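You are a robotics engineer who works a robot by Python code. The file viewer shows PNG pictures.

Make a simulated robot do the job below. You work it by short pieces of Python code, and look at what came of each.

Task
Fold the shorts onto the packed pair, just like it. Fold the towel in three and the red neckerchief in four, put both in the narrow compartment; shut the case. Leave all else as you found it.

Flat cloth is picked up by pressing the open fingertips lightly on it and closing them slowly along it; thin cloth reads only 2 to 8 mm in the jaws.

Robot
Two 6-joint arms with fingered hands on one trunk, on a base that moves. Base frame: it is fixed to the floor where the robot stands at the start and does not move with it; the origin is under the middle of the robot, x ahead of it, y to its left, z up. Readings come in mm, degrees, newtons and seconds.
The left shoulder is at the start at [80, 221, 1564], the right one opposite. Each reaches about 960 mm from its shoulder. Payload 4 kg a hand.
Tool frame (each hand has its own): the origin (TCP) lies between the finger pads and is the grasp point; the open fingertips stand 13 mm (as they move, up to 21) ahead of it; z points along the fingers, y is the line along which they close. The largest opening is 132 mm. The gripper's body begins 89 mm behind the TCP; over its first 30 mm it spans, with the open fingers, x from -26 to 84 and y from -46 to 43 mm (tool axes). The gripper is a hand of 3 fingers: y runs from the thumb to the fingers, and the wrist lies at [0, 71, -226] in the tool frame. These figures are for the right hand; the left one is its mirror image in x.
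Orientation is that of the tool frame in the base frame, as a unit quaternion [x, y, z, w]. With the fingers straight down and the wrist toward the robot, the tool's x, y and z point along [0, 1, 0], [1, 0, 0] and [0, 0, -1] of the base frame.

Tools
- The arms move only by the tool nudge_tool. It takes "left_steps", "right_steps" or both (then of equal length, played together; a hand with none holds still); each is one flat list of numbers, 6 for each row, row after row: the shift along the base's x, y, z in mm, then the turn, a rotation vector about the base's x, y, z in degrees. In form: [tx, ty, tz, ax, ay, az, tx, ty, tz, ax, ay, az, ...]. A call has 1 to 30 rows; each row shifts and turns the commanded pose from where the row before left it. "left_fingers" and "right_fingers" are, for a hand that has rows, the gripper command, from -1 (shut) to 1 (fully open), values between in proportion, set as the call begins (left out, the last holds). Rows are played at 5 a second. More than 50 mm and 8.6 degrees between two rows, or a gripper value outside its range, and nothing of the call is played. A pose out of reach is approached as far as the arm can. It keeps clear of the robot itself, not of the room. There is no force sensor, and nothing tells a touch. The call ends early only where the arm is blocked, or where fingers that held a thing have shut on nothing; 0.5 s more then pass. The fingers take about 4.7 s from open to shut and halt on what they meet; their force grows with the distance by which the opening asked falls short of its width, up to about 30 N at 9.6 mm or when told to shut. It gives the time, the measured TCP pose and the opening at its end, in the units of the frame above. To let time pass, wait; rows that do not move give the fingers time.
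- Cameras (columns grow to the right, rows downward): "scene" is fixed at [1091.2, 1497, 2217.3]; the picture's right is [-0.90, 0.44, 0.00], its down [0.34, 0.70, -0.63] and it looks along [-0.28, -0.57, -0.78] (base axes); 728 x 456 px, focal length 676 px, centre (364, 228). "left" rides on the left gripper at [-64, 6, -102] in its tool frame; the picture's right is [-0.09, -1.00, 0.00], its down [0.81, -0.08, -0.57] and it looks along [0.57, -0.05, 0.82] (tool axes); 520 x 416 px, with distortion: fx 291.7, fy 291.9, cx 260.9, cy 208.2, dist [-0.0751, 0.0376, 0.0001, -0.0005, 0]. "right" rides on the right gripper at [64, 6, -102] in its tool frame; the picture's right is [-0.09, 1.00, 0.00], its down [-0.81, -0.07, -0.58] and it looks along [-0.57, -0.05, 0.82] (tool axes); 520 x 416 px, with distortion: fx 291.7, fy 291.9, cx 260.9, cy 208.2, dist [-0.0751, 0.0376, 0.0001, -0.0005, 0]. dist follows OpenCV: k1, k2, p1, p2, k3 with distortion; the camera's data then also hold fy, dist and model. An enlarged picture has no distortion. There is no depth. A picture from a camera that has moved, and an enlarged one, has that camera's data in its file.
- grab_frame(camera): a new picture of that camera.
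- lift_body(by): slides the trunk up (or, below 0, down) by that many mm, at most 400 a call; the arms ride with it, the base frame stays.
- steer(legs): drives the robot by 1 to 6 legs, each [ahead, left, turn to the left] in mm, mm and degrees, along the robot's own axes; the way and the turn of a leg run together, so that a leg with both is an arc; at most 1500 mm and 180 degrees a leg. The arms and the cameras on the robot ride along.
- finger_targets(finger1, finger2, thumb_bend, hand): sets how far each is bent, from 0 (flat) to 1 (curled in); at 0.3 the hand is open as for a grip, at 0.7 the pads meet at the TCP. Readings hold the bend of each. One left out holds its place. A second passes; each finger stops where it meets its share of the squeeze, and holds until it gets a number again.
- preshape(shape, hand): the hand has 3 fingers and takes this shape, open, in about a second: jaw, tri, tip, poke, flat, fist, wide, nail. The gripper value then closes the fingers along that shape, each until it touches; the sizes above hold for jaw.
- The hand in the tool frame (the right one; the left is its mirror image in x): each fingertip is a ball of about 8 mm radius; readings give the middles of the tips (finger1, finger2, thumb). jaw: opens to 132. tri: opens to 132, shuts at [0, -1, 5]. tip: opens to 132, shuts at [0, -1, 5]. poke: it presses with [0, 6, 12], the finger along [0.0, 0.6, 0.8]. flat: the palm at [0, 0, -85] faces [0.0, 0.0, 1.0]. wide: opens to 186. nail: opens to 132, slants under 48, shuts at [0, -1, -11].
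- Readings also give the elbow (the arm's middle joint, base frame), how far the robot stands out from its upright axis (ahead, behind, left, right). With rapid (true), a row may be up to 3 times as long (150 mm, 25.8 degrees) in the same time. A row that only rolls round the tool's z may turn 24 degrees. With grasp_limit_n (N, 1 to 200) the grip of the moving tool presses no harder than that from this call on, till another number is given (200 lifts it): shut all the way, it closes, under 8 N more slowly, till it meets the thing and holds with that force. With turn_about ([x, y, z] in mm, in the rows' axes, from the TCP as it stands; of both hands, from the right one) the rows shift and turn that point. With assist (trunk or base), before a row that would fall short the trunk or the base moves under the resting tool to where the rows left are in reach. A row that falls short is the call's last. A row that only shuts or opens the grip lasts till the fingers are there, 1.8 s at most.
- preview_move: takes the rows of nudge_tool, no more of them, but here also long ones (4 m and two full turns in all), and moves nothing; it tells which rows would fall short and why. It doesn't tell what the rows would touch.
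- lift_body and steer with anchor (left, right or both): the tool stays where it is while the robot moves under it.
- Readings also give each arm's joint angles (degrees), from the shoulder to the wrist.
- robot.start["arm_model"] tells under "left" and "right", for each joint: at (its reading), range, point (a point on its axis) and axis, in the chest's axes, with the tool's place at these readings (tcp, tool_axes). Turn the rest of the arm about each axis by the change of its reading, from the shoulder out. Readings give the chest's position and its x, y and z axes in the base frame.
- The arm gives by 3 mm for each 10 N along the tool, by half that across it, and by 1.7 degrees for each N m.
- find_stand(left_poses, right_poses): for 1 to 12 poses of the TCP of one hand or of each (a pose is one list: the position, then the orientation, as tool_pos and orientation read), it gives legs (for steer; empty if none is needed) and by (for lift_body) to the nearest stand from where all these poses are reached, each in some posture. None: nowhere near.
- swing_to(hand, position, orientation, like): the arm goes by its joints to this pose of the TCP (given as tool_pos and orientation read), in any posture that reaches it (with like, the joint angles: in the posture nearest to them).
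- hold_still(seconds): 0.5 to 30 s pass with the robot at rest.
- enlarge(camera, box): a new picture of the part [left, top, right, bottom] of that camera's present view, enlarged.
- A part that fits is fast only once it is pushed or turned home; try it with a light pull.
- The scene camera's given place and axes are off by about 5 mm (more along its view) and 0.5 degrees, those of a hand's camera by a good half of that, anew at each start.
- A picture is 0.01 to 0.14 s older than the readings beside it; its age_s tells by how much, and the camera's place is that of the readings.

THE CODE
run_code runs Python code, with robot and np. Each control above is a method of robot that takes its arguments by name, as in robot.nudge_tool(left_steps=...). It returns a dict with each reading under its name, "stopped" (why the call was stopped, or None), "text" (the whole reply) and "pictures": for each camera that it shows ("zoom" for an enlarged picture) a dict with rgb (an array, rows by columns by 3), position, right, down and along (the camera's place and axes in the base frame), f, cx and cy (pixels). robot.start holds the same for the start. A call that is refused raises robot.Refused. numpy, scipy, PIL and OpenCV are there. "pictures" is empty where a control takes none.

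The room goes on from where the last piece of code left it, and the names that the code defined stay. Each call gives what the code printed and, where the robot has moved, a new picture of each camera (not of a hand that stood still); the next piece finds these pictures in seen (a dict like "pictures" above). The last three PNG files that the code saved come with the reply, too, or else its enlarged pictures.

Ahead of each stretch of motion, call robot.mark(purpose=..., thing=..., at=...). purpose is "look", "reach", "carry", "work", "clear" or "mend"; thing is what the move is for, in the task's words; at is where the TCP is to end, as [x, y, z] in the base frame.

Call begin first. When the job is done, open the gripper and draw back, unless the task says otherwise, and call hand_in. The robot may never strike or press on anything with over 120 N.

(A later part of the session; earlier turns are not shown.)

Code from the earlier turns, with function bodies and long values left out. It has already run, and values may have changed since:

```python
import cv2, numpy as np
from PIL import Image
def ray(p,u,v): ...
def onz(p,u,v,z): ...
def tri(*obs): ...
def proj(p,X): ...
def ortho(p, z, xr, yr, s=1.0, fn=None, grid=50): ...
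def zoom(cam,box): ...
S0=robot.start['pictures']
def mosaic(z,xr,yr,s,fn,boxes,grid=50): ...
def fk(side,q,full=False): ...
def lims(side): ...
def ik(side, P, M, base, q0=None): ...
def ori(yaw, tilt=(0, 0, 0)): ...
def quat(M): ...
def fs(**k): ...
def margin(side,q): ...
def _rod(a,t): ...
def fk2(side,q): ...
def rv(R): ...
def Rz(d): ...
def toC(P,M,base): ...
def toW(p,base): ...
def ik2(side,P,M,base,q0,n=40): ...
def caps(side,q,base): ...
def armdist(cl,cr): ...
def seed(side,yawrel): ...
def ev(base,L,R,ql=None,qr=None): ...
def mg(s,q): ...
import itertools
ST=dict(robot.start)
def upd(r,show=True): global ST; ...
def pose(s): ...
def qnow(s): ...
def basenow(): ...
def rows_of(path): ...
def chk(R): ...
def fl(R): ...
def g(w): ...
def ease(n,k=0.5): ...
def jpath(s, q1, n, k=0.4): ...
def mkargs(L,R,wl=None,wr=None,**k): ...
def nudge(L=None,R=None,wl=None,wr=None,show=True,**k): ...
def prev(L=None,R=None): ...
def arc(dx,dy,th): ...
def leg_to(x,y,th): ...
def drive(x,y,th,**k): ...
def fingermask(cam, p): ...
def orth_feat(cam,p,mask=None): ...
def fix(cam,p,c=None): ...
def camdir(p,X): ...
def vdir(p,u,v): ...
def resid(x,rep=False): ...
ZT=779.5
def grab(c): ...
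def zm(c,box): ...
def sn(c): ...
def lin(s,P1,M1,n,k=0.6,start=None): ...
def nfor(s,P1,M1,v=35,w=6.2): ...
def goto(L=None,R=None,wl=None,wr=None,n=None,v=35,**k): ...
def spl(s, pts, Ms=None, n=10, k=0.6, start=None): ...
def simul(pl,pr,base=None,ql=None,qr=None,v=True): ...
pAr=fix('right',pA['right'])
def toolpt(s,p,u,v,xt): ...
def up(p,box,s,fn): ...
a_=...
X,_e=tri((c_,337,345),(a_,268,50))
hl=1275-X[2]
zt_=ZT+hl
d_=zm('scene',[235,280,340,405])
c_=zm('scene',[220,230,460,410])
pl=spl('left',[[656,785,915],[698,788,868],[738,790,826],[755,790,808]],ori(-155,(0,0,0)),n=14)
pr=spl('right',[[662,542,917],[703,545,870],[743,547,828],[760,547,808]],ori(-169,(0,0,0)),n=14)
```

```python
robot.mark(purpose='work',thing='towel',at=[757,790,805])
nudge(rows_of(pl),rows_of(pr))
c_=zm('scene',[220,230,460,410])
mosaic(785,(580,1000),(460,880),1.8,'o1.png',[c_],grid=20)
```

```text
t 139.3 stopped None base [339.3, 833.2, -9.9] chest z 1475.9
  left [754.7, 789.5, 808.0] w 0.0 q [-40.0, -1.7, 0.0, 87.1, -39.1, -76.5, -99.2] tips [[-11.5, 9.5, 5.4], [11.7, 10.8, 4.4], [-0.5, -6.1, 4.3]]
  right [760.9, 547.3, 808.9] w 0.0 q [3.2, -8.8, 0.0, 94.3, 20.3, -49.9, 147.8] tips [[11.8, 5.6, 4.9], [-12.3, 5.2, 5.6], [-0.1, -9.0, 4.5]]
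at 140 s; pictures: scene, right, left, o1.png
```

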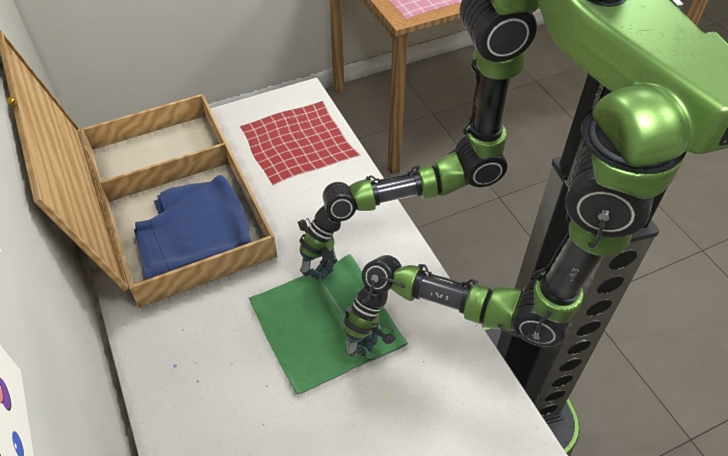

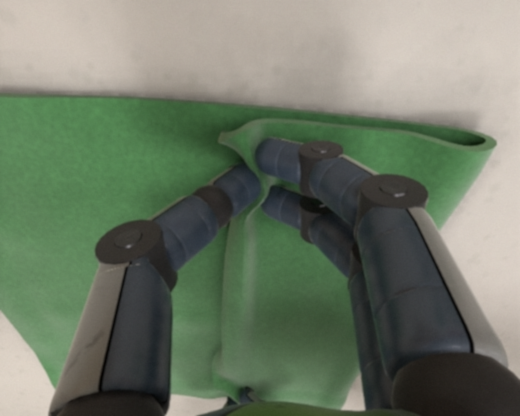

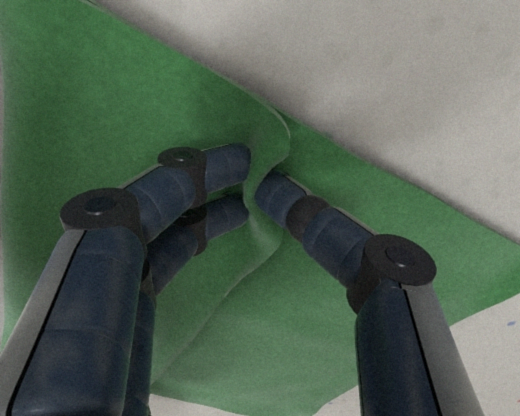

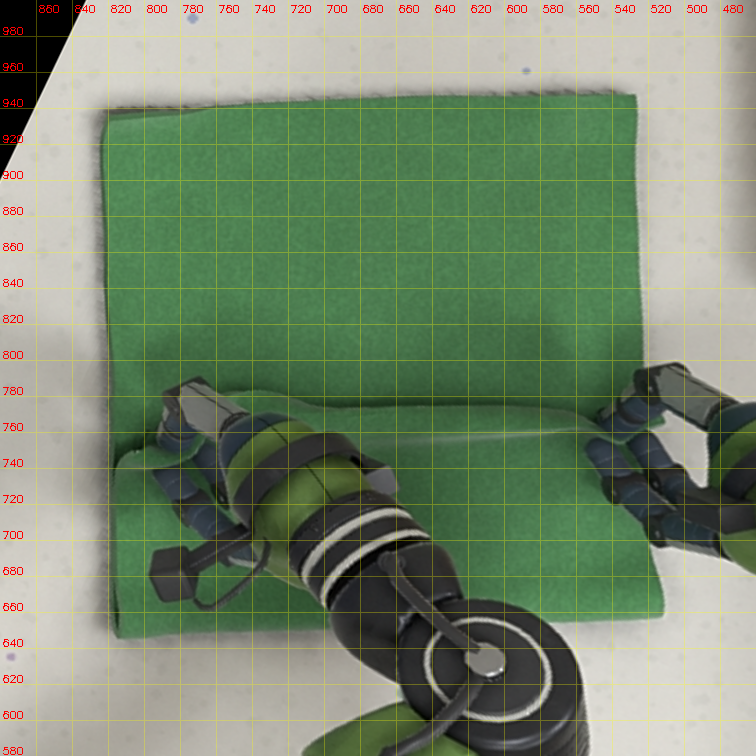

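```python
goto(L=([759,790,803],None),R=([765,546,803],None),n=2)
pl=spl('left',[[760,790,818],[790,791,862],[870,796,880],[912,799,862]],[ori(-155),ori(-158),ori(-172),ori(-178)],n=13,k=0.7);pl=[pl[0]]*2+pl
pr=spl('right',[[766,546,818],[796,546,862],[876,547,880],[919,548,862]],ori(-173),n=13,k=0.7);pr=[pr[0]]*2+pr
simul(pl,pr)
robot.mark(purpose='reach',thing='towel',at=[915,799,795])
nudge(rows_of(pl),rows_of(pr),wl=35,wr=35)
c_=zm('scene',[220,230,460,410])
mosaic(785,(580,1000),(460,880),1.8,'o1.png',[c_],grid=20)
```

```text
t 145.0 stopped None base [339.3, 833.2, -9.9] chest z 1475.9
  left [759.4, 790.0, 803.0] w 0.0 q [-39.3, -1.1, 0.0, 85.6, -39.1, -75.4, -99.1] tips [[-11.5, 9.5, 5.4], [11.7, 10.8, 4.4], [-0.5, -6.1, 4.3]]
  right [764.0, 546.2, 803.0] w 0.0 q [3.3, -8.0, 0.0, 92.6, 20.7, -49.2, 147.2] tips [[11.8, 5.6, 4.9], [-12.3, 5.2, 5.6], [-0.1, -9.0, 4.5]]
err 0.1 gap 116 margins [33. 11.] end q [ -22.1   11.1   80.3  -24.7  -59.3 -139.4] [ -2.4  14.2  76.1  11.8 -52.  161.4]
t 149.3 stopped None base [339.3, 833.2, -9.9] chest z 1475.8
  left [912.0, 799.1, 861.7] w 36.1 q [-22.6, 11.4, 0.0, 80.4, -25.2, -59.6, -138.8] tips [[-12.3, 25.4, 4.7], [11.7, 25.6, 5.4], [0.0, -26.6, 3.5]]
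  right [919.8, 547.3, 861.4] w 36.1 q [-2.0, 14.3, 0.0, 76.6, 11.4, -52.2, 161.6] tips [[11.8, 25.5, 6.8], [-11.9, 26.2, 4.7], [0.1, -26.8, 3.5]]
at 149 s; pictures: scene, right, left, o1.png
```

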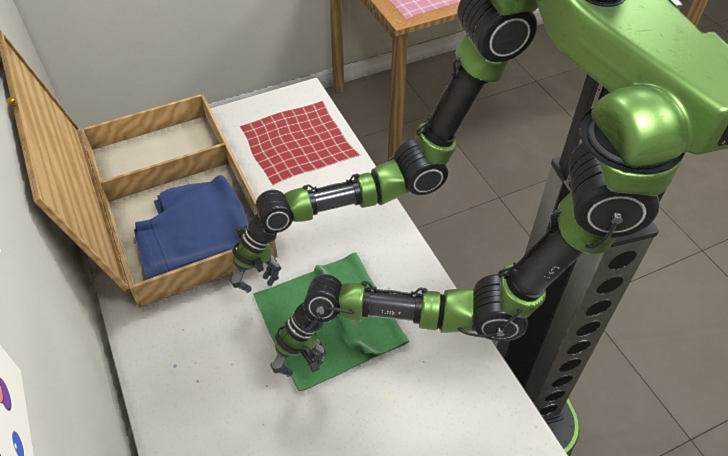

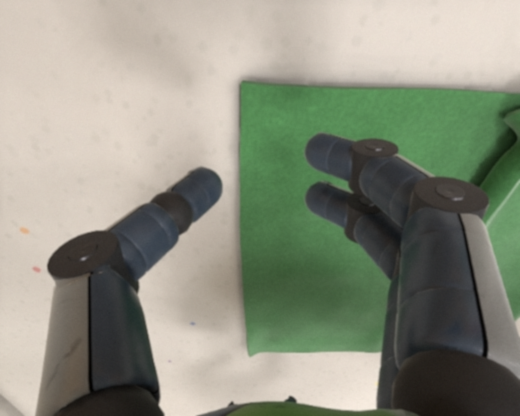

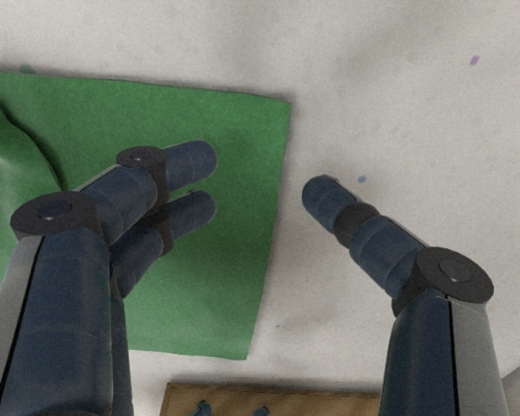

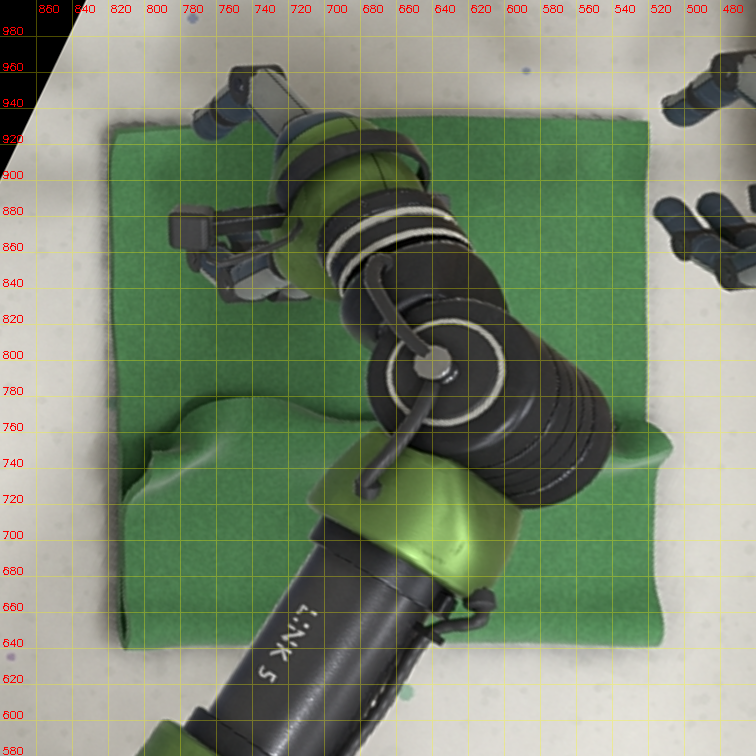

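```python
d1=zm('scene',[340,325,410,372]);d2=zm('scene',[295,245,365,292]);d3=zm('right',[430,70,520,230])
```

```text
at 149 s; pictures: 240_zoom.png, 241_zoom.png, 242_zoom.png
```

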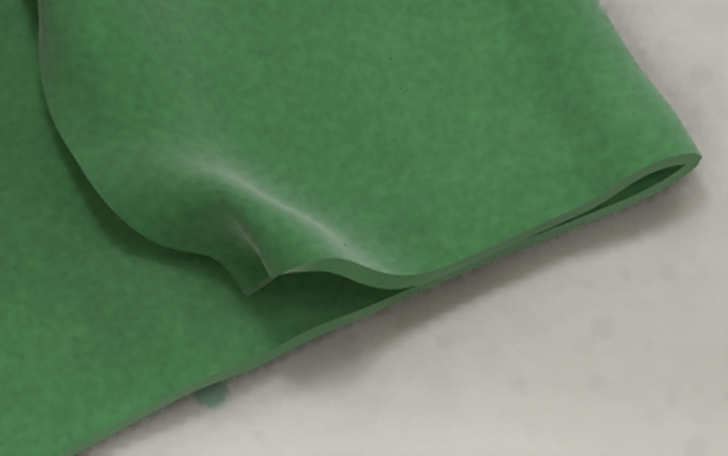

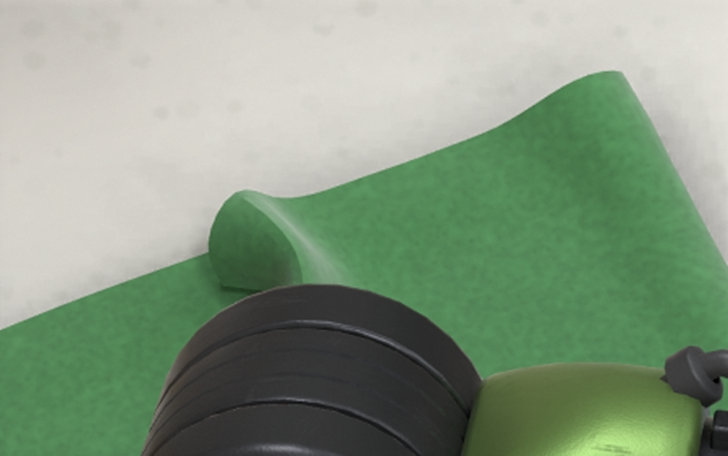

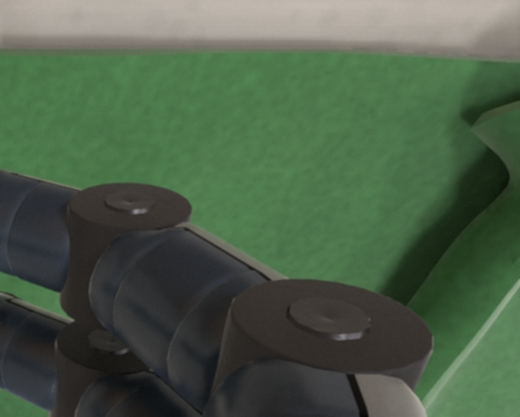

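```python
pL=sn('left');pR=sn('right')
cl=onz(pL,290,101,783);cl2=onz(pL,283,150,783);cr=onz(pR,242,82,783);cr2=onz(pR,240,130,783);print(cl,cl2,cr,cr2)
tl=[cl2[0]-25.5,cl[1]-22,793.5];tr=[cr2[0]-25.5,cr[1]+21,793.5];print(tl,tr)
ML=ori(-178,(0,1.5,0));MR=ori(-174,(0,1.5,0))
pl=spl('left',[[tl[0],tl[1],820],tl],ML,n=6,k=0.9);pr=spl('right',[[tr[0],tr[1],820],tr],MR,n=6,k=0.9)
simul(pl,pr)
nudge(rows_of(pl),rows_of(pr))
```

```text
[927.5 816.8 783. ] [928.8 785.4 783. ] [933.3 521.6 783. ] [934.8 551.3 783. ]
[np.float64(903.2511854220085), np.float64(794.7587075861084), 793.5] [np.float64(909.2893118629958), np.float64(542.5816621813951), 793.5]
err 0.1 gap 141 margins [33. 10.] end q [ -22.8   13.3   66.1  -27.6  -49.8 -132.9] [ -1.8  16.1  62.1  13.4 -41.5 158.9]
t 151.2 stopped None base [339.3, 833.2, -9.9] chest z 1476.0
  left [903.4, 794.4, 795.9] w 36.3 q [-23.3, 13.6, 0.0, 66.4, -28.2, -50.2, -132.3] tips [[-12.3, 25.4, 4.7], [11.7, 25.6, 5.4], [0.0, -26.6, 3.5]]
  right [909.6, 542.4, 796.2] w 36.3 q [-1.3, 16.0, 0.0, 63.1, 13.5, -42.1, 158.3] tips [[12.3, 25.3, 5.2], [-11.9, 26.2, 4.7], [0.1, -26.8, 3.5]]
at 151 s; pictures: scene, right, left
```

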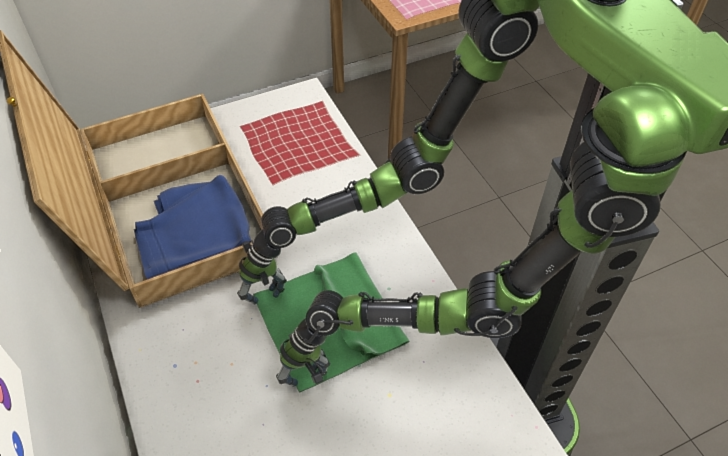

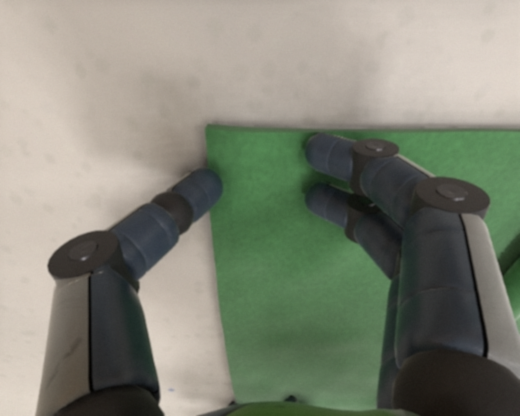

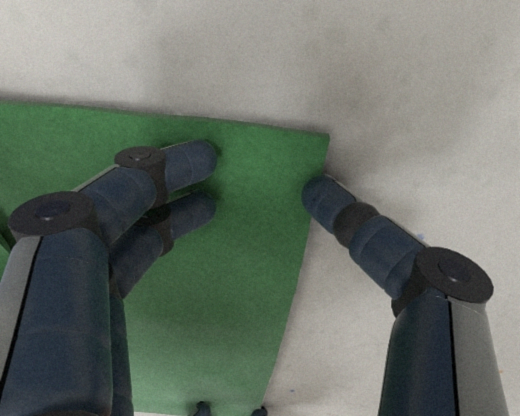

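```python
Z=np.zeros((2,6))
nudge(Z,Z,wl=0,wr=0)
c_=zm('scene',[220,230,460,410])
mosaic(785,(580,1000),(460,880),1.8,'o1.png',[c_],grid=20)
```

```text
t 153.7 stopped None base [339.4, 833.2, -9.9] chest z 1475.8
  left [904.0, 794.0, 796.1] w 0.5 q [-23.2, 13.7, 0.0, 66.4, -27.8, -50.4, -132.6] tips [[-12.4, 7.6, 4.0], [12.3, 9.1, 5.1], [0.3, -8.0, 3.9]]
  right [911.4, 542.8, 796.5] w 0.0 q [-1.3, 16.0, 0.0, 63.1, 13.6, -42.0, 158.2] tips [[12.0, 7.5, 4.4], [-12.0, 8.2, 4.8], [0.7, -8.3, 4.4]]
at 154 s; pictures: scene, right, left, o1.png
```

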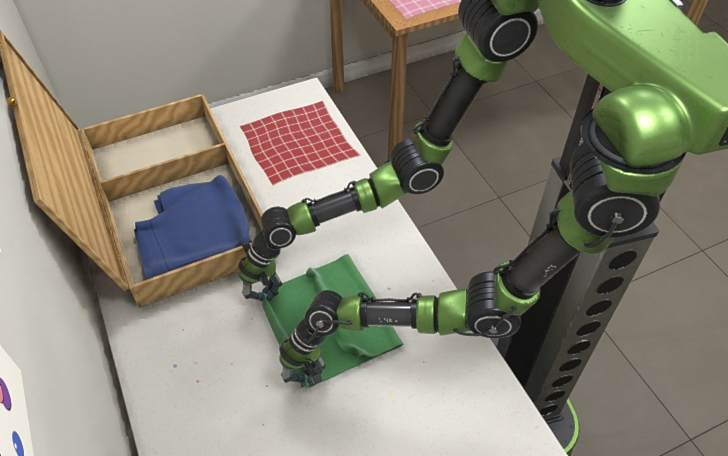

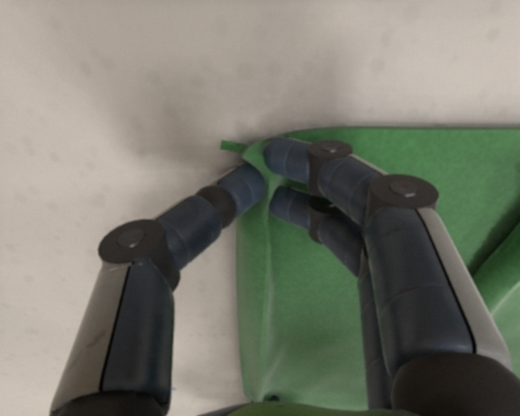

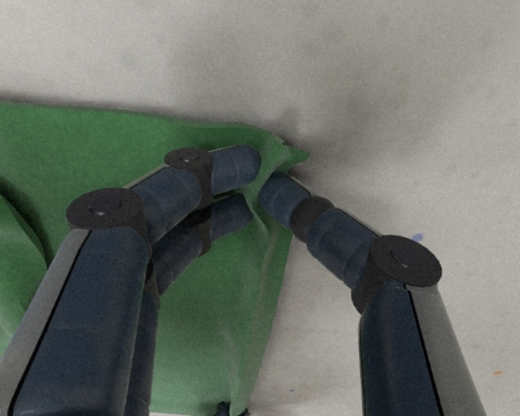

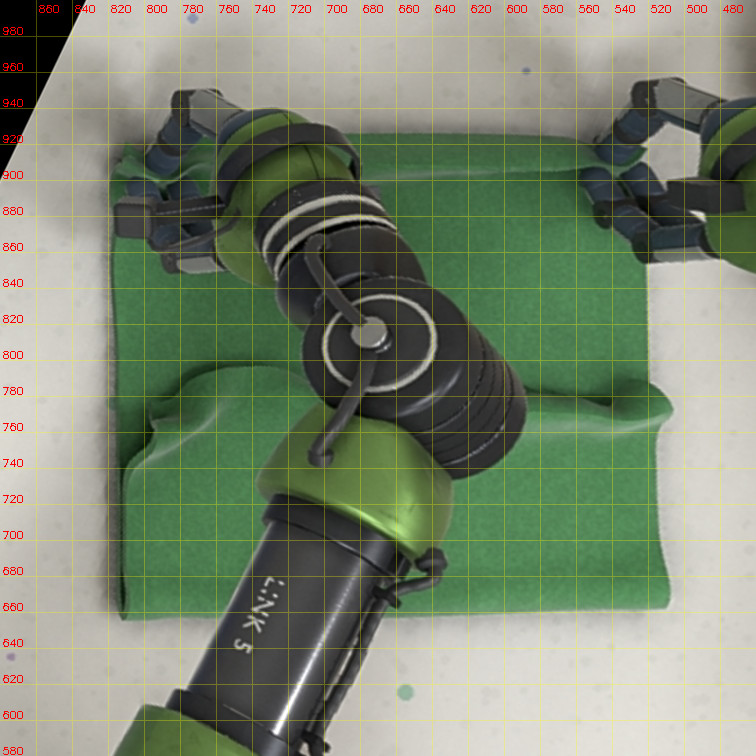

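```python
def foldpath(s,pts,M,n,k=0.5):
    return spl(s,pts,M,n=n,k=k)
pl=spl('left',[[885,794,826],[835,793,876],[795,792,900],[752,791,870],[716,790,834],[700,790,815]],ori(-177,(0,-10,0)),n=20)
pr=spl('right',[[892,542,826],[842,541,876],[802,540,900],[759,539,870],[723,538,834],[707,538,815]],ori(-173,(0,-10,0)),n=20)
simul(pl,pr)
r=robot.preview_move(**mkargs(rows_of(pl),rows_of(pr)));print(r['text'])
if 'every row is in reach' in r['text']:
    robot.mark(purpose='work',thing='towel',at=[700,790,812])
    nudge(rows_of(pl),rows_of(pr))
    c_=zm('scene',[220,230,460,410])
    mosaic(790,(580,1000),(460,880),1.8,'o1.png',[c_],grid=20)
```

```text
err 0.0 gap 135 margins [38. 12.] end q [ -52.   -13.7   96.8  -48.9  -66.2 -101.1] [  8.4 -21.8 103.   30.4 -38.1 137.5]
every row is in reach
left fingertips at the last pose, as now bent (base frame): [[692.0, 802.0, 807.0], [692.0, 778.0, 806.0], [708.0, 790.0, 810.0]]
right fingertips at the last pose, as now bent (base frame): [[700.0, 524.0, 806.0], [697.0, 548.0, 805.0], [714.0, 538.0, 809.0]]
t 159.0 stopped None base [339.3, 833.2, -9.9] chest z 1475.8
  left [699.2, 790.7, 812.5] w 0.7 q [-51.8, -13.3, 0.0, 96.4, -48.6, -65.5, -101.5] tips [[-11.6, 7.0, 4.7], [12.0, 8.4, 5.0], [0.3, -8.0, 3.9]]
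  right [705.1, 537.9, 811.9] w 0.0 q [9.5, -21.5, 0.0, 102.6, 31.4, -38.7, 136.5] tips [[12.0, 7.5, 4.4], [-11.6, 8.1, 3.1], [-0.1, -6.1, 4.2]]
at 159 s; pictures: scene, right, left, o1.png
```

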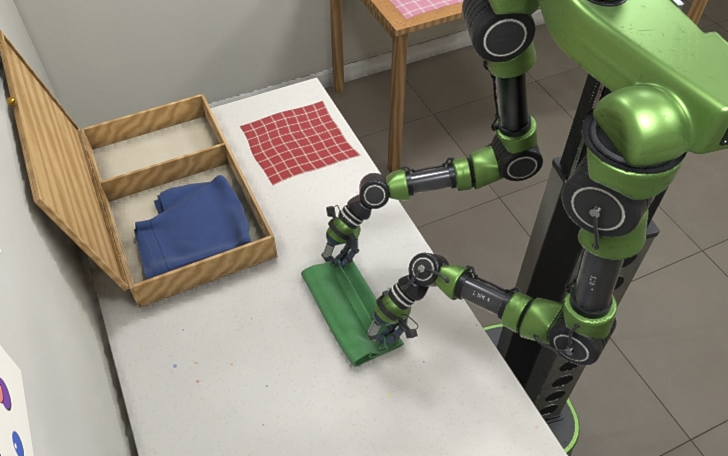

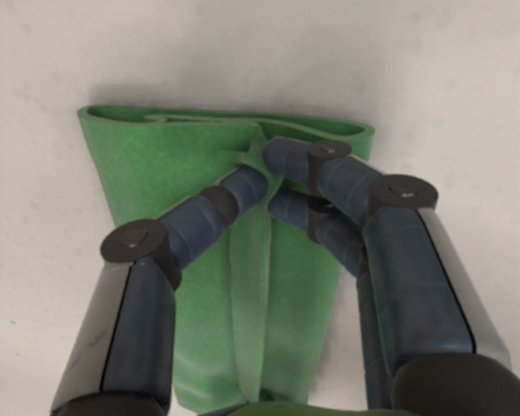

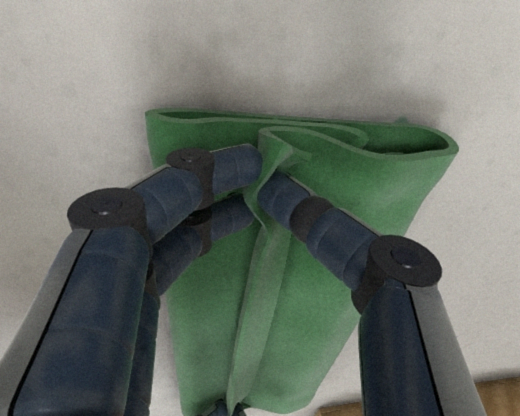

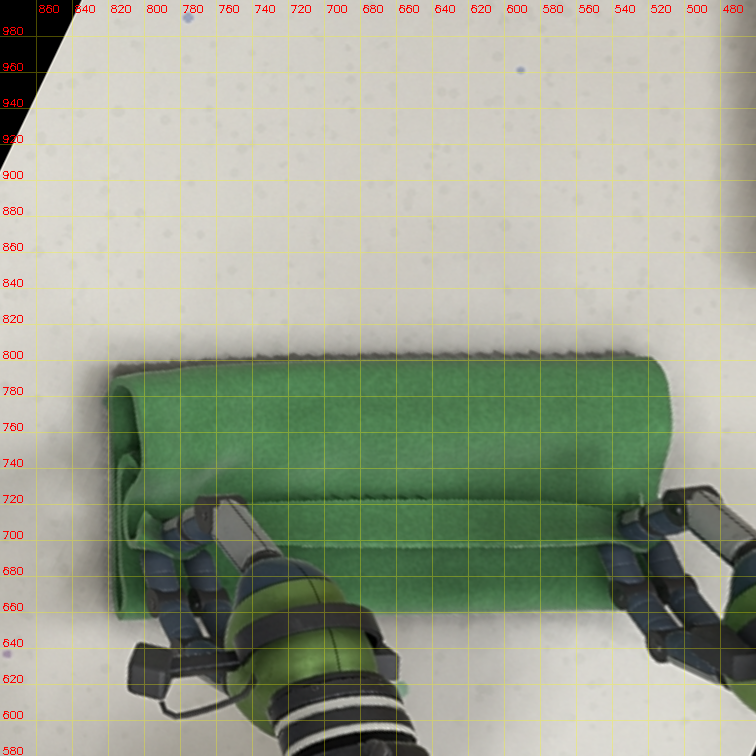

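```python
Rw=np.zeros((13,6));Rw[:,0]=[0,-3,-3,-3,-4,-7,-8,-7,-4,0,4,6,4];Rw[:,2]=[1,1,0,0,0,1,2,6,14,22,26,24,14]
r=robot.preview_move(**mkargs(Rw,Rw));print(r['text'])
if 'every row is in reach' in r['text']:
    robot.mark(purpose='clear',thing='towel',at=[674,790,923])
    nudge(Rw,Rw,wl=40,wr=40)
    c_=zm('scene',[270,230,450,390])
    mosaic(790,(600,860),(460,880),1.8,'o1.png',[c_],grid=20)
    n_s=zm('scene',[230,90,380,195]);mosaic(780.5,(440,800),(-130,230),2,'o2.png',[n_s],grid=20)
```

```text
every row is in reach
left fingertips at the last pose, as now bent (base frame): [[668.0, 802.0, 918.0], [668.0, 778.0, 918.0], [683.0, 790.0, 921.0]]
right fingertips at the last pose, as now bent (base frame): [[675.0, 524.0, 917.0], [672.0, 548.0, 917.0], [687.0, 538.0, 920.0]]
t 162.1 stopped None base [339.3, 833.2, -9.9] chest z 1475.8
  left [674.0, 790.4, 923.6] w 39.3 q [-56.4, -16.2, 0.0, 117.4, -45.7, -81.2, -112.1] tips [[-12.8, 27.8, 5.2], [11.6, 27.7, 6.1], [0.0, -29.0, 3.9]]
  right [679.7, 537.8, 922.7] w 39.9 q [11.9, -27.2, 0.0, 125.0, 25.7, -54.5, 144.6] tips [[11.9, 28.0, 5.9], [-11.8, 27.5, 4.9], [0.0, -28.9, 3.6]]
at 162 s; pictures: scene, right, left, o1.png, o2.png
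```

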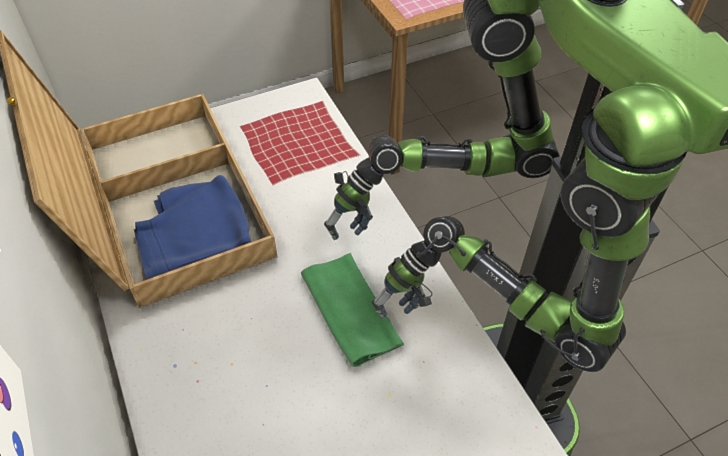

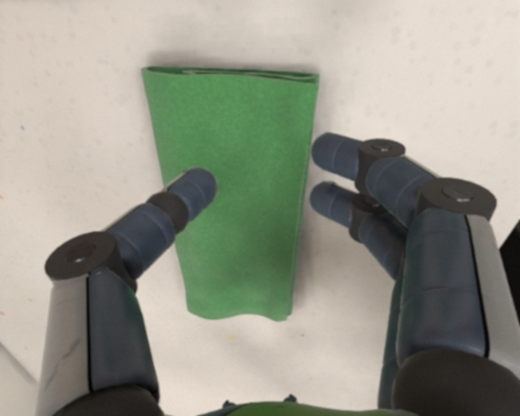

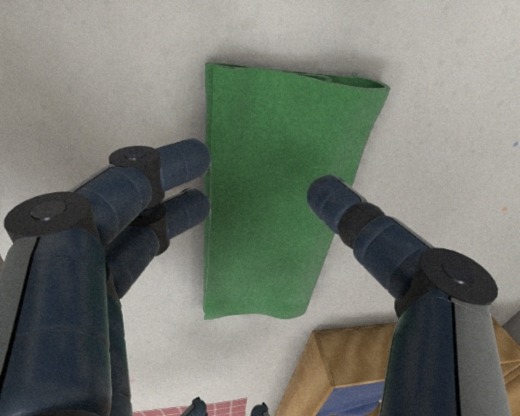

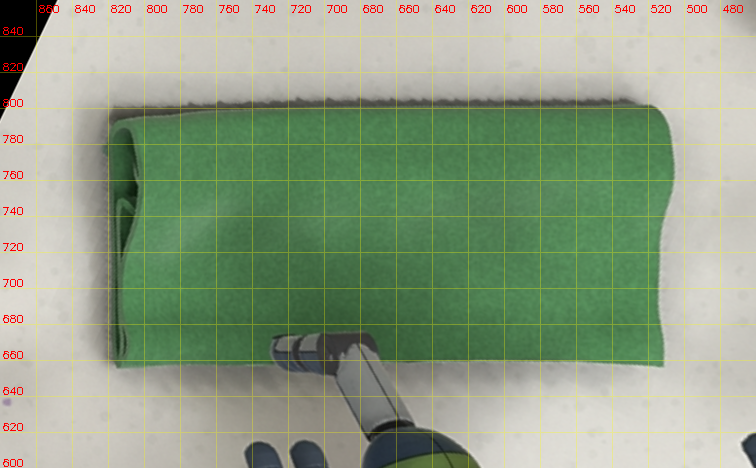

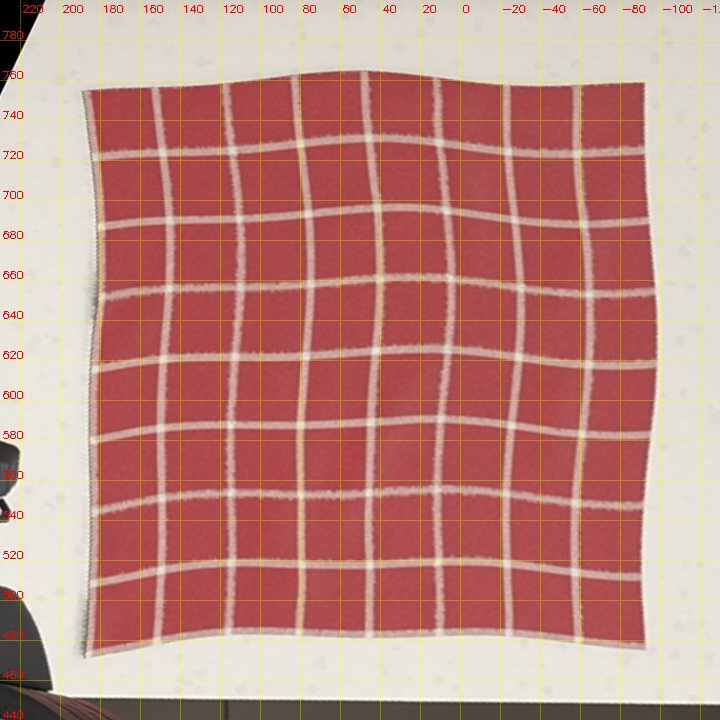

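```python
print('side table leg',onz(fix('scene',S0['scene']),394,172,0),'table leg',onz(pAr,301,88,0))
def baseclear(b,pt):
    d=Rz(-b[2])[:2,:2]@(np.array(pt)-np.array(b[:2]));q=np.abs(d)-np.array([245-90,245-90]);return np.linalg.norm(np.maximum(q,0))+min(max(q[0],q[1]),0)-90
def seq(B,poses,v=False):
    ql=qr=None;M=1e9;D=1e9
    for L_,R_ in poses:
        ql,qr,e,d=ev(B,L_,R_,ql,qr)
        if e>1:return -99,-99
        m=min(mg('left',ql),mg('right',qr),ql[1]+25,qr[1]+25);M=min(M,m);D=min(D,d)
        if v:print(ql,qr,round(m),round(d))
    return M,D
def ops(yl,yr):
    return [(([735,46,793],yl,(0,0,0)),([503,46,793],yr,(0,0,0))),
            (([735,46,935],yl,(-10,0,0)),([503,46,935],yr,(-10,0,0))),
            (([735,170,800],yl,(-20,0,0)),([503,170,800],yr,(-20,0,0))),
            (([619,165,793],-196,(0,0,0)),([619,65,793],-164,(0,0,0))),
            (([760,165,935],-196,(0,-10,0)),([760,65,935],-164,(0,-10,0))),
            (([630,165,803],-196,(0,-20,0)),([630,65,803],-164,(0,-20,0)))]
res=[]
for th,bx,by,h,yl,yr in itertools.product((-10,-20,-30,-40),(150,200,250,300),(180,240,300,360),(1420,1479,1540),(-100,-110),(-95,-105)):
    B=(bx,by,th,h)
    if baseclear(B,(507,-176))<70:continue
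    M,D=seq(B,ops(yl,yr))
    res.append((min(M*4,D+30),B,yl,yr,round(M),round(D)))
res.sort(key=lambda r:-r[0])
for r in res[:12]:print(r)
print([r for r in res if r[1][3]==1479][:4])
```

```text
side table leg [  45.  -363.2    0. ] table leg [ 484.8 -179.8    0. ]
(np.float64(15.167639398773431), (200, 240, -40, 1540), -110, -95, 4, -10)
(np.float64(15.167639398773431), (200, 240, -40, 1540), -110, -105, 4, -10)
(np.float64(15.167639273650735), (200, 240, -40, 1540), -100, -95, 4, -10)
(np.float64(15.167639273650735), (200, 240, -40, 1540), -100, -105, 4, -10)
(np.float64(13.264490451902347), (150, 240, -40, 1479), -110, -95, 3, -10)
(np.float64(13.264490451902347), (150, 240, -40, 1479), -110, -105, 3, -10)
(np.float64(11.258003152023775), (200, 240, -30, 1479), -110, -95, 3, -10)
(np.float64(11.258003152023775), (200, 240, -30, 1479), -110, -105, 3, -10)
(np.float64(10.844110184649068), (300, 240, -30, 1540), -110, -95, 3, -10)
(np.float64(10.155900187103228), (250, 240, -30, 1540), -110, -95, 3, -10)
(np.float64(10.155900187103228), (250, 240, -30, 1540), -110, -105, 3, -10)
(np.float64(9.243872156590328), (300, 300, -40, 1540), -110, -95, 2, -10)
[(np.float64(13.264490451902347), (150, 240, -40, 1479), -110, -95, 3, -10), (np.float64(13.264490451902347), (150, 240, -40, 1479), -110, -105, 3, -10), (np.float64(11.258003152023775), (200, 240, -30, 1479), -110, -95, 3, -10), (np.float64(11.258003152023775), (200, 240, -30, 1479), -110, -105, 3, -10)]
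at 162 s; pictures: none, as the robot has not moved
```

```python
def caps(side,q,base):
    p,m,pts,axs=fk2(side,q)
    sh,el,wr=pts[1],pts[2],pts[4];sx=1 if side=='right' else -1
    palm=p-m[:,2]*135;cam=p+m@np.array([64*sx,6,-110])
    L=[(sh,el,60),(el,wr,52),(wr,palm,38),(palm,p-m[:,2]*30,32),(palm,cam,24)]
    return [(toW(a,base),toW(b,base),r) for a,b,r in L]
for B in [(200,240,-30,1479),(250,240,-30,1540)]:
    print(B,baseclear(B,(495,-178)));seq(B,ops(-110,-100),True)
```

```text
(200, 240, -30, 1479) 225.14505390617433
[-21.2  29.5  40.8 -33.3 -93.2 -53.8] [-24.6  -6.1  88.7  40.4 -81.5  88.8] 19 65
[ -18.3   18.3   83.8  -30.5 -112.2  -69.8] [-31.5  -6.7 114.6  29.6 -98.6 107.9] 3 55
[ -1.9   2.1  82.6 -22.2 -83.8 -73.5] [-57.8  -0.3  85.6  15.  -70.8 123.5] 25 21
[ -20.4  -15.9   97.5  -28.   -50.6 -133.6] [-35.6   3.3  78.4  10.  -42.8 164.7] 7 24
[  -7.    -5.7  109.5  -20.9  -58.6 -156.6] [-34.4  17.9  80.5   9.1 -49.6 164.6] 7 24
[ -32.3  -19.7   95.7  -61.2  -49.2 -104.6] [-36.6  -5.1  83.1  14.  -19.3 157.9] 5 24
(250, 240, -30, 1540) 189.26653712928857
[-25.7  33.9  20.5 -31.7 -82.  -41.9] [-23.7 -10.4  82.1  42.  -73.8  80.7] 3 65
[ -22.9   12.9   81.3  -28.3 -107.5  -61.4] [-31.8 -15.4 112.2  29.2 -88.8 102.7] 8 65
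[ -6.3  -1.6  76.2 -22.8 -76.1 -65.5] [-61.9  -4.3  79.3  15.2 -59.8 124.8] 21 43
[ -29.8  -16.8   87.4  -37.8  -46.3 -115.4] [-36.4  -1.2  72.8  11.6 -32.7 162.9] 8 24
[ -12.7  -11.9  105.2  -28.5  -51.4 -144.9] [-34.9  10.   81.2   9.7 -42.4 163.7] 8 24
[-44.3 -18.2  83.4 -68.7 -54.9 -86. ] [-37.8  -8.5  75.3  25.2  -8.3 146.7] 7 24
at 162 s; pictures: none, as the robot has not moved
```

```python
Bn=(215,248,-32,1479)
seq(Bn,ops(-105,-97),True)
ql,qr,e,d=ev(Bn,([735,46,905],-105,(-12,0,0)),([503,46,905],-97,(-5,0,0)));print(ql,qr,e,d)
pl=jpath('left',ql,12);pr=jpath('right',qr,12)
L=rows_of(pl);R=rows_of(pr);print(chk(L),chk(R));simul(pl,pr)
for a_,b_ in list(zip(pl,pr))[::3]:print(a_[0],b_[0])
r=robot.preview_move(**mkargs(L,R));print(r['text'])
if 'every row is in reach' in r['text']:
    robot.mark(purpose='reach',thing='red neckerchief',at=[735,46,792])
    nudge(L,R,wl=42,wr=42)
    drive(*Bn[:3])
```

```text
[-20.7  27.8  43.6 -30.8 -97.5 -49.2] [-24.8  -6.5  89.   40.3 -84.6  85.2] 18 61
[ -17.8   17.3   85.4  -29.  -116.3  -64.3] [ -31.8   -7.2  115.1   30.4 -101.3  104.2] -1 61
[ -1.5   0.4  84.6 -21.1 -87.7 -68.4] [-58.6  -1.5  86.9  16.3 -72.9 119.7] 24 25
[ -22.1  -17.5   98.8  -30.1  -52.1 -129.3] [-36.2   2.1  79.9  11.1 -43.2 162.8] 7 24
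[  -7.3   -7.9  111.7  -22.7  -59.4 -154.1] [-35.3  16.7  82.3  10.1 -50.3 163.4] 9 24
[ -35.1  -20.7   96.5  -62.   -53.1 -101.4] [-37.1  -6.3  84.3  17.7 -19.7 153.6] 4 24
[ -17.2   15.9   82.5  -26.6 -111.   -61.7] [-28.3  -7.9 110.1  35.4 -97.8  99.4] 0.06557590000249759 64.39337042098657
(np.float64(25.578766369106933), np.float64(9.652952005085549)) (np.float64(21.807670127941062), np.float64(9.987433987125792))
err 0.1 gap 51 margins [ 4. 17.] end q [ -17.2   15.9   82.5  -26.6 -111.   -61.7] [-28.3  -7.9 110.1  35.4 -97.8  99.4]
[674.  790.4 923.6] [679.7 537.8 922.7]
[710.2 782.3 905. ] [689.1 580.5 910.8]
[772.5 783.7 893.3] [695.1 641.  902.2]
[844.2 807.3 895.3] [692.1 705.1 901.2]
[897.  841.7 904.8] [682.1 754.4 904.8]
every row is in reach
left fingertips at the last pose, as now bent (base frame): [[889.0, 812.0, 905.0], [913.0, 815.0, 905.0], [894.0, 869.0, 895.0]]
right fingertips at the last pose, as now bent (base frame): [[702.0, 729.0, 903.0], [679.0, 723.0, 902.0], [675.0, 781.0, 899.0]]
Traceback (most recent call last):
  File "code76", line 11, in <module>
    nudge(L,R,wl=42,wr=42)
    ~~~~~^^^^^^^^^^^^^^^^^
  File "code11", line 43, in nudge
    return upd(robot.nudge_tool(**mkargs(L,R,wl,wr,**k)),show)
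               ~~~~~~~~~~~~~~~~^^^^^^^^^^^^^^^^^^^^^^^^^
Refused: row 4 steps farther than a row can; nothing moved
at 162 s; pictures: scene
```

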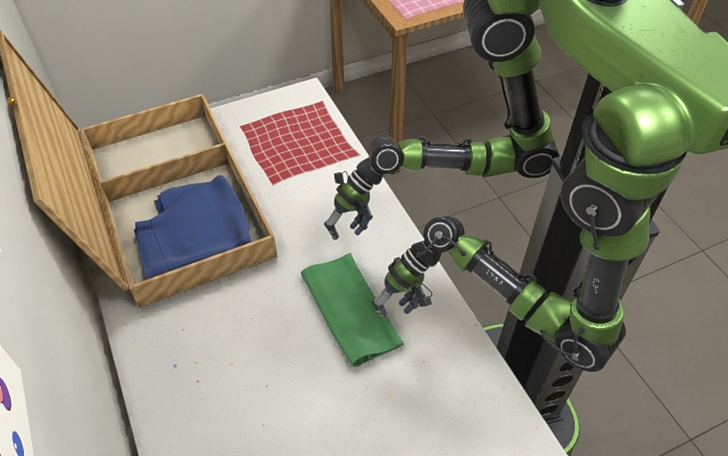

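```python
ql,qr,e,d=ev(Bn,([735,46,918],-106,(-15,0,0)),([503,46,918],-97,(-5,0,0)));print(ql,qr,e,d)
pl=jpath('left',ql,15);pr=jpath('right',qr,15)
L=rows_of(pl);R=rows_of(pr);print(chk(L),chk(R));simul(pl,pr)
robot.mark(purpose='reach',thing='red neckerchief',at=[735,46,792])
nudge(L,R,wl=42,wr=42)
drive(*Bn[:3])
n_s=zm('scene',[230,90,380,195])
```

```text
[ -16.3   14.4   86.8  -25.1 -110.8  -63.4] [-28.3  -7.7 112.1  35.6 -99.6 100.7] 0.09556384037895466 67.06445916260044
(np.float64(20.54206879365318), np.float64(7.692931626379086)) (np.float64(17.428210076265525), np.float64(7.981844520231373))
err 0.1 gap 56 margins [ 4. 15.] end q [ -16.3   14.4   86.8  -25.1 -110.8  -63.4] [-28.3  -7.7 112.1  35.6 -99.6 100.7]
t 165.8 stopped None base [339.3, 833.2, -9.9] chest z 1475.8
  left [897.7, 841.7, 917.8] w 41.0 q [-16.9, 15.1, 0.0, 86.3, -25.5, -111.3, -63.0] tips [[-12.3, 29.3, 5.3], [11.9, 28.6, 4.9], [-0.8, -30.2, 3.9]]
  right [682.3, 754.5, 918.0] w 41.2 q [-27.6, -8.0, 0.0, 112.7, 35.5, -99.8, 100.2] tips [[11.9, 28.0, 5.9], [-11.6, 28.7, 4.3], [0.1, -29.6, 3.9]]
t 169.4 stopped None base [210.5, 250.9, -32.5] chest z 1475.8
  left [731.8, 42.7, 917.8] w 41.0 q [-16.9, 15.1, 0.0, 86.3, -25.4, -111.3, -63.0] tips [[-12.3, 29.3, 5.3], [11.9, 28.6, 4.9], [-0.8, -30.2, 3.9]]
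  right [499.6, 45.0, 918.1] w 41.2 q [-27.6, -7.9, 0.0, 112.7, 35.6, -99.8, 100.2] tips [[11.9, 28.0, 5.9], [-11.6, 28.7, 4.3], [0.1, -29.6, 3.9]]
at 169 s; pictures: scene, right, left, 262_zoom.png
```

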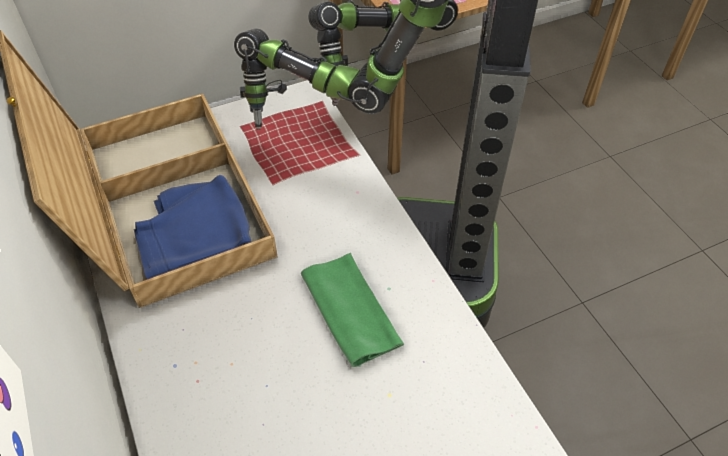

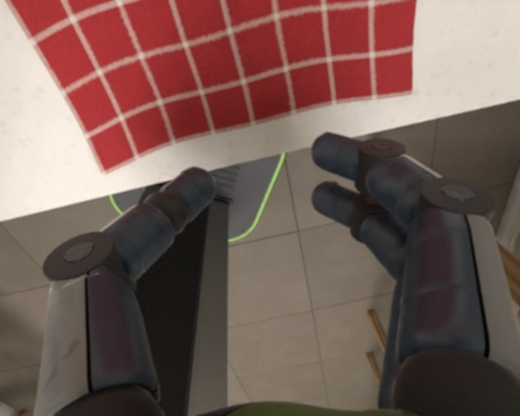

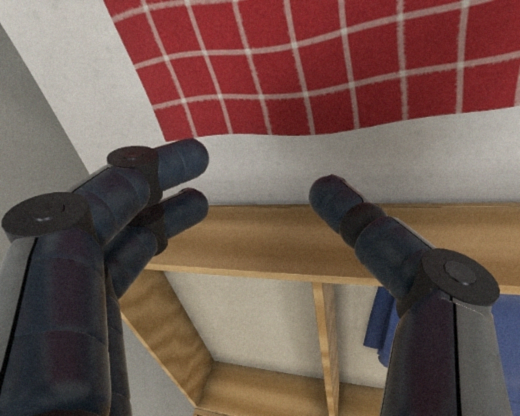

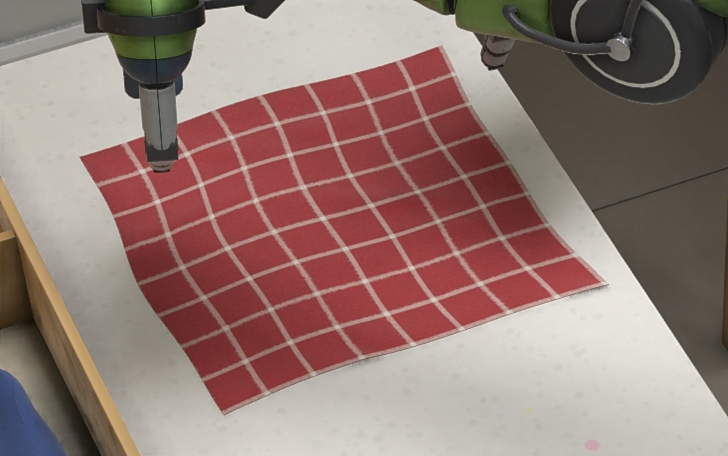

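```python
pL=sn('left');pR=sn('right')
mosaic(780.5,(660,800),(-120,220),2.5,'o1.png',[pL],grid=20)
mosaic(780.5,(440,580),(-120,220),2.5,'o2.png',[pR],grid=20)
print(onz(pR,105,174,780.5),onz(pR,412,93,780.5),onz(pL,165,140,780.5))
```

```text
[472.8 185.  780.5] [477.2 -93.4 780.5] [757.5 -94.  780.5]
at 169 s; pictures: o1.png, o2.png
```

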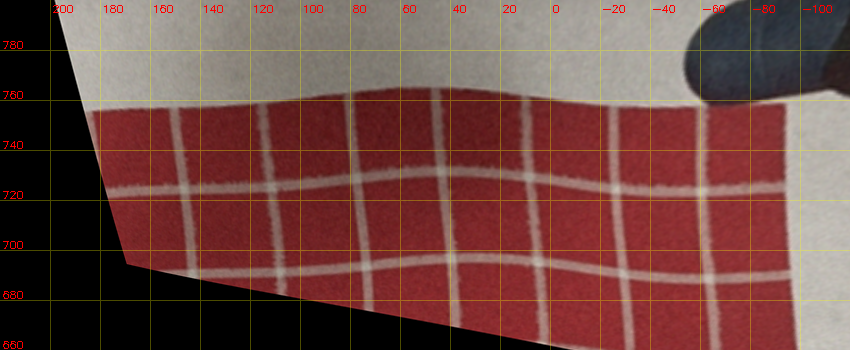

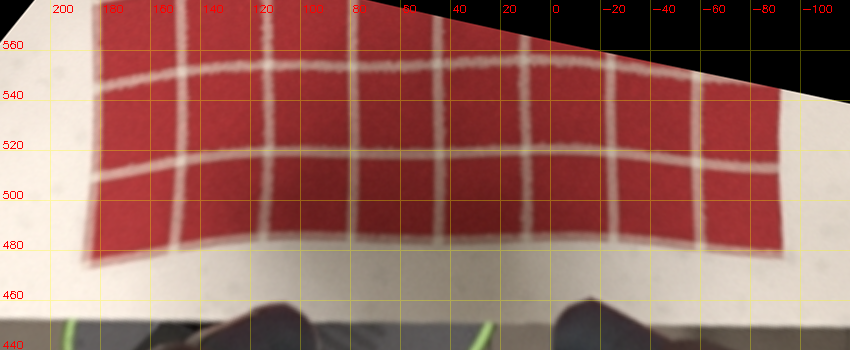

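```python
ML=ori(-98,(-1,0,0));MR=ori(-93,(-1,0,0))
pl=spl('left',[[741,45,850],[744,45,806],[744,45,791]],[ori(-101,(-6,0,0)),ML,ML],n=9,k=0.9);pr=spl('right',[[503,45.5,850],[504,45.5,806],[504,45.5,791]],[ori(-95,(-2,0,0)),MR,MR],n=9,k=0.9)
simul(pl,pr)
nudge(rows_of(pl),rows_of(pr))
for s_ in('left','right'):
    P,M=pose(s_);print([P+M@np.array(t) for t in ST[s_+'_fingertips']])
```

```text
err 0.1 gap 65 margins [ 4. 15.] end q [-18.4  31.6  36.9 -27.7 -96.6 -43.3] [-25.5  -4.6  87.   39.  -86.7  82.2]
t 172.2 stopped None base [210.4, 250.8, -32.5] chest z 1475.9
  left [744.2, 43.2, 794.9] w 41.3 q [-19.0, 31.3, 0.0, 38.4, -27.9, -97.9, -43.4] tips [[-11.6, 29.4, 5.3], [12.5, 29.8, 3.7], [-0.8, -30.2, 3.9]]
  right [503.7, 44.9, 794.6] w 41.7 q [-24.9, -5.2, 0.0, 88.5, 39.2, -87.4, 82.1] tips [[11.9, 28.0, 5.9], [-11.6, 28.7, 4.3], [-0.2, -28.9, 4.0]]
[array([728.6,  15.7, 789.8]), array([752.4,  11.9, 791.5]), array([747.6,  73.2, 790.7])]
[array([514.1,  16.3, 789.1]), array([490.6,  16.8, 790.6]), array([505. ,  73.7, 790.3])]
at 172 s; pictures: scene, right, left
```

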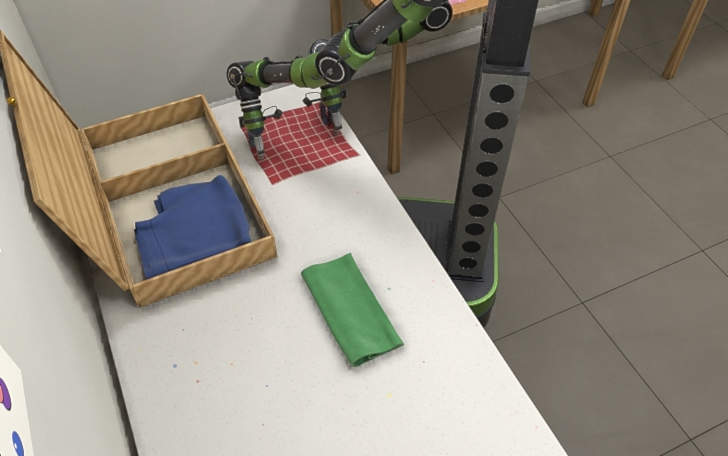

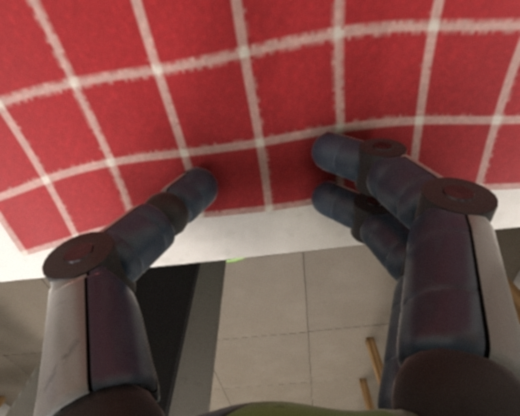

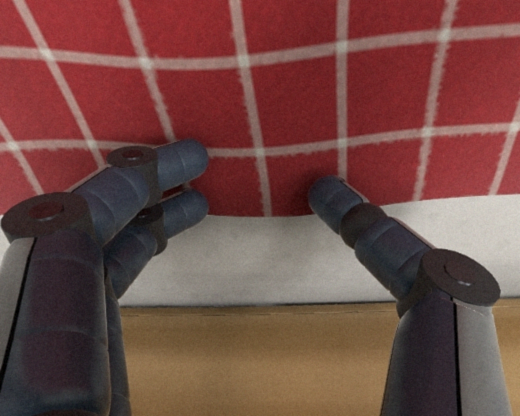

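```python
Z=np.zeros((2,6));Z[0,2]=0.8
nudge(Z,Z,wl=0,wr=0)
n_s=zm('scene',[230,90,380,195]);a_=zm('left',[170,100,350,250]);b_=zm('right',[170,100,350,250])
```

```text
t 175.1 stopped None base [210.5, 250.8, -32.5] chest z 1475.8
  left [743.9, 42.4, 794.1] w 0.0 q [-19.0, 31.1, 0.0, 38.9, -27.7, -97.9, -43.5] tips [[-12.2, 3.0, 5.6], [11.9, 3.2, 5.5], [0.0, -8.2, 2.5]]
  right [505.8, 44.3, 794.6] w 0.0 q [-25.1, -5.2, 0.0, 88.6, 38.9, -87.1, 82.3] tips [[11.9, 1.5, 4.7], [-12.2, 3.3, 4.3], [-0.2, -9.5, 3.9]]
at 175 s; pictures: scene, right, left, 267_zoom.png, 268_zoom.png, 269_zoom.png
```

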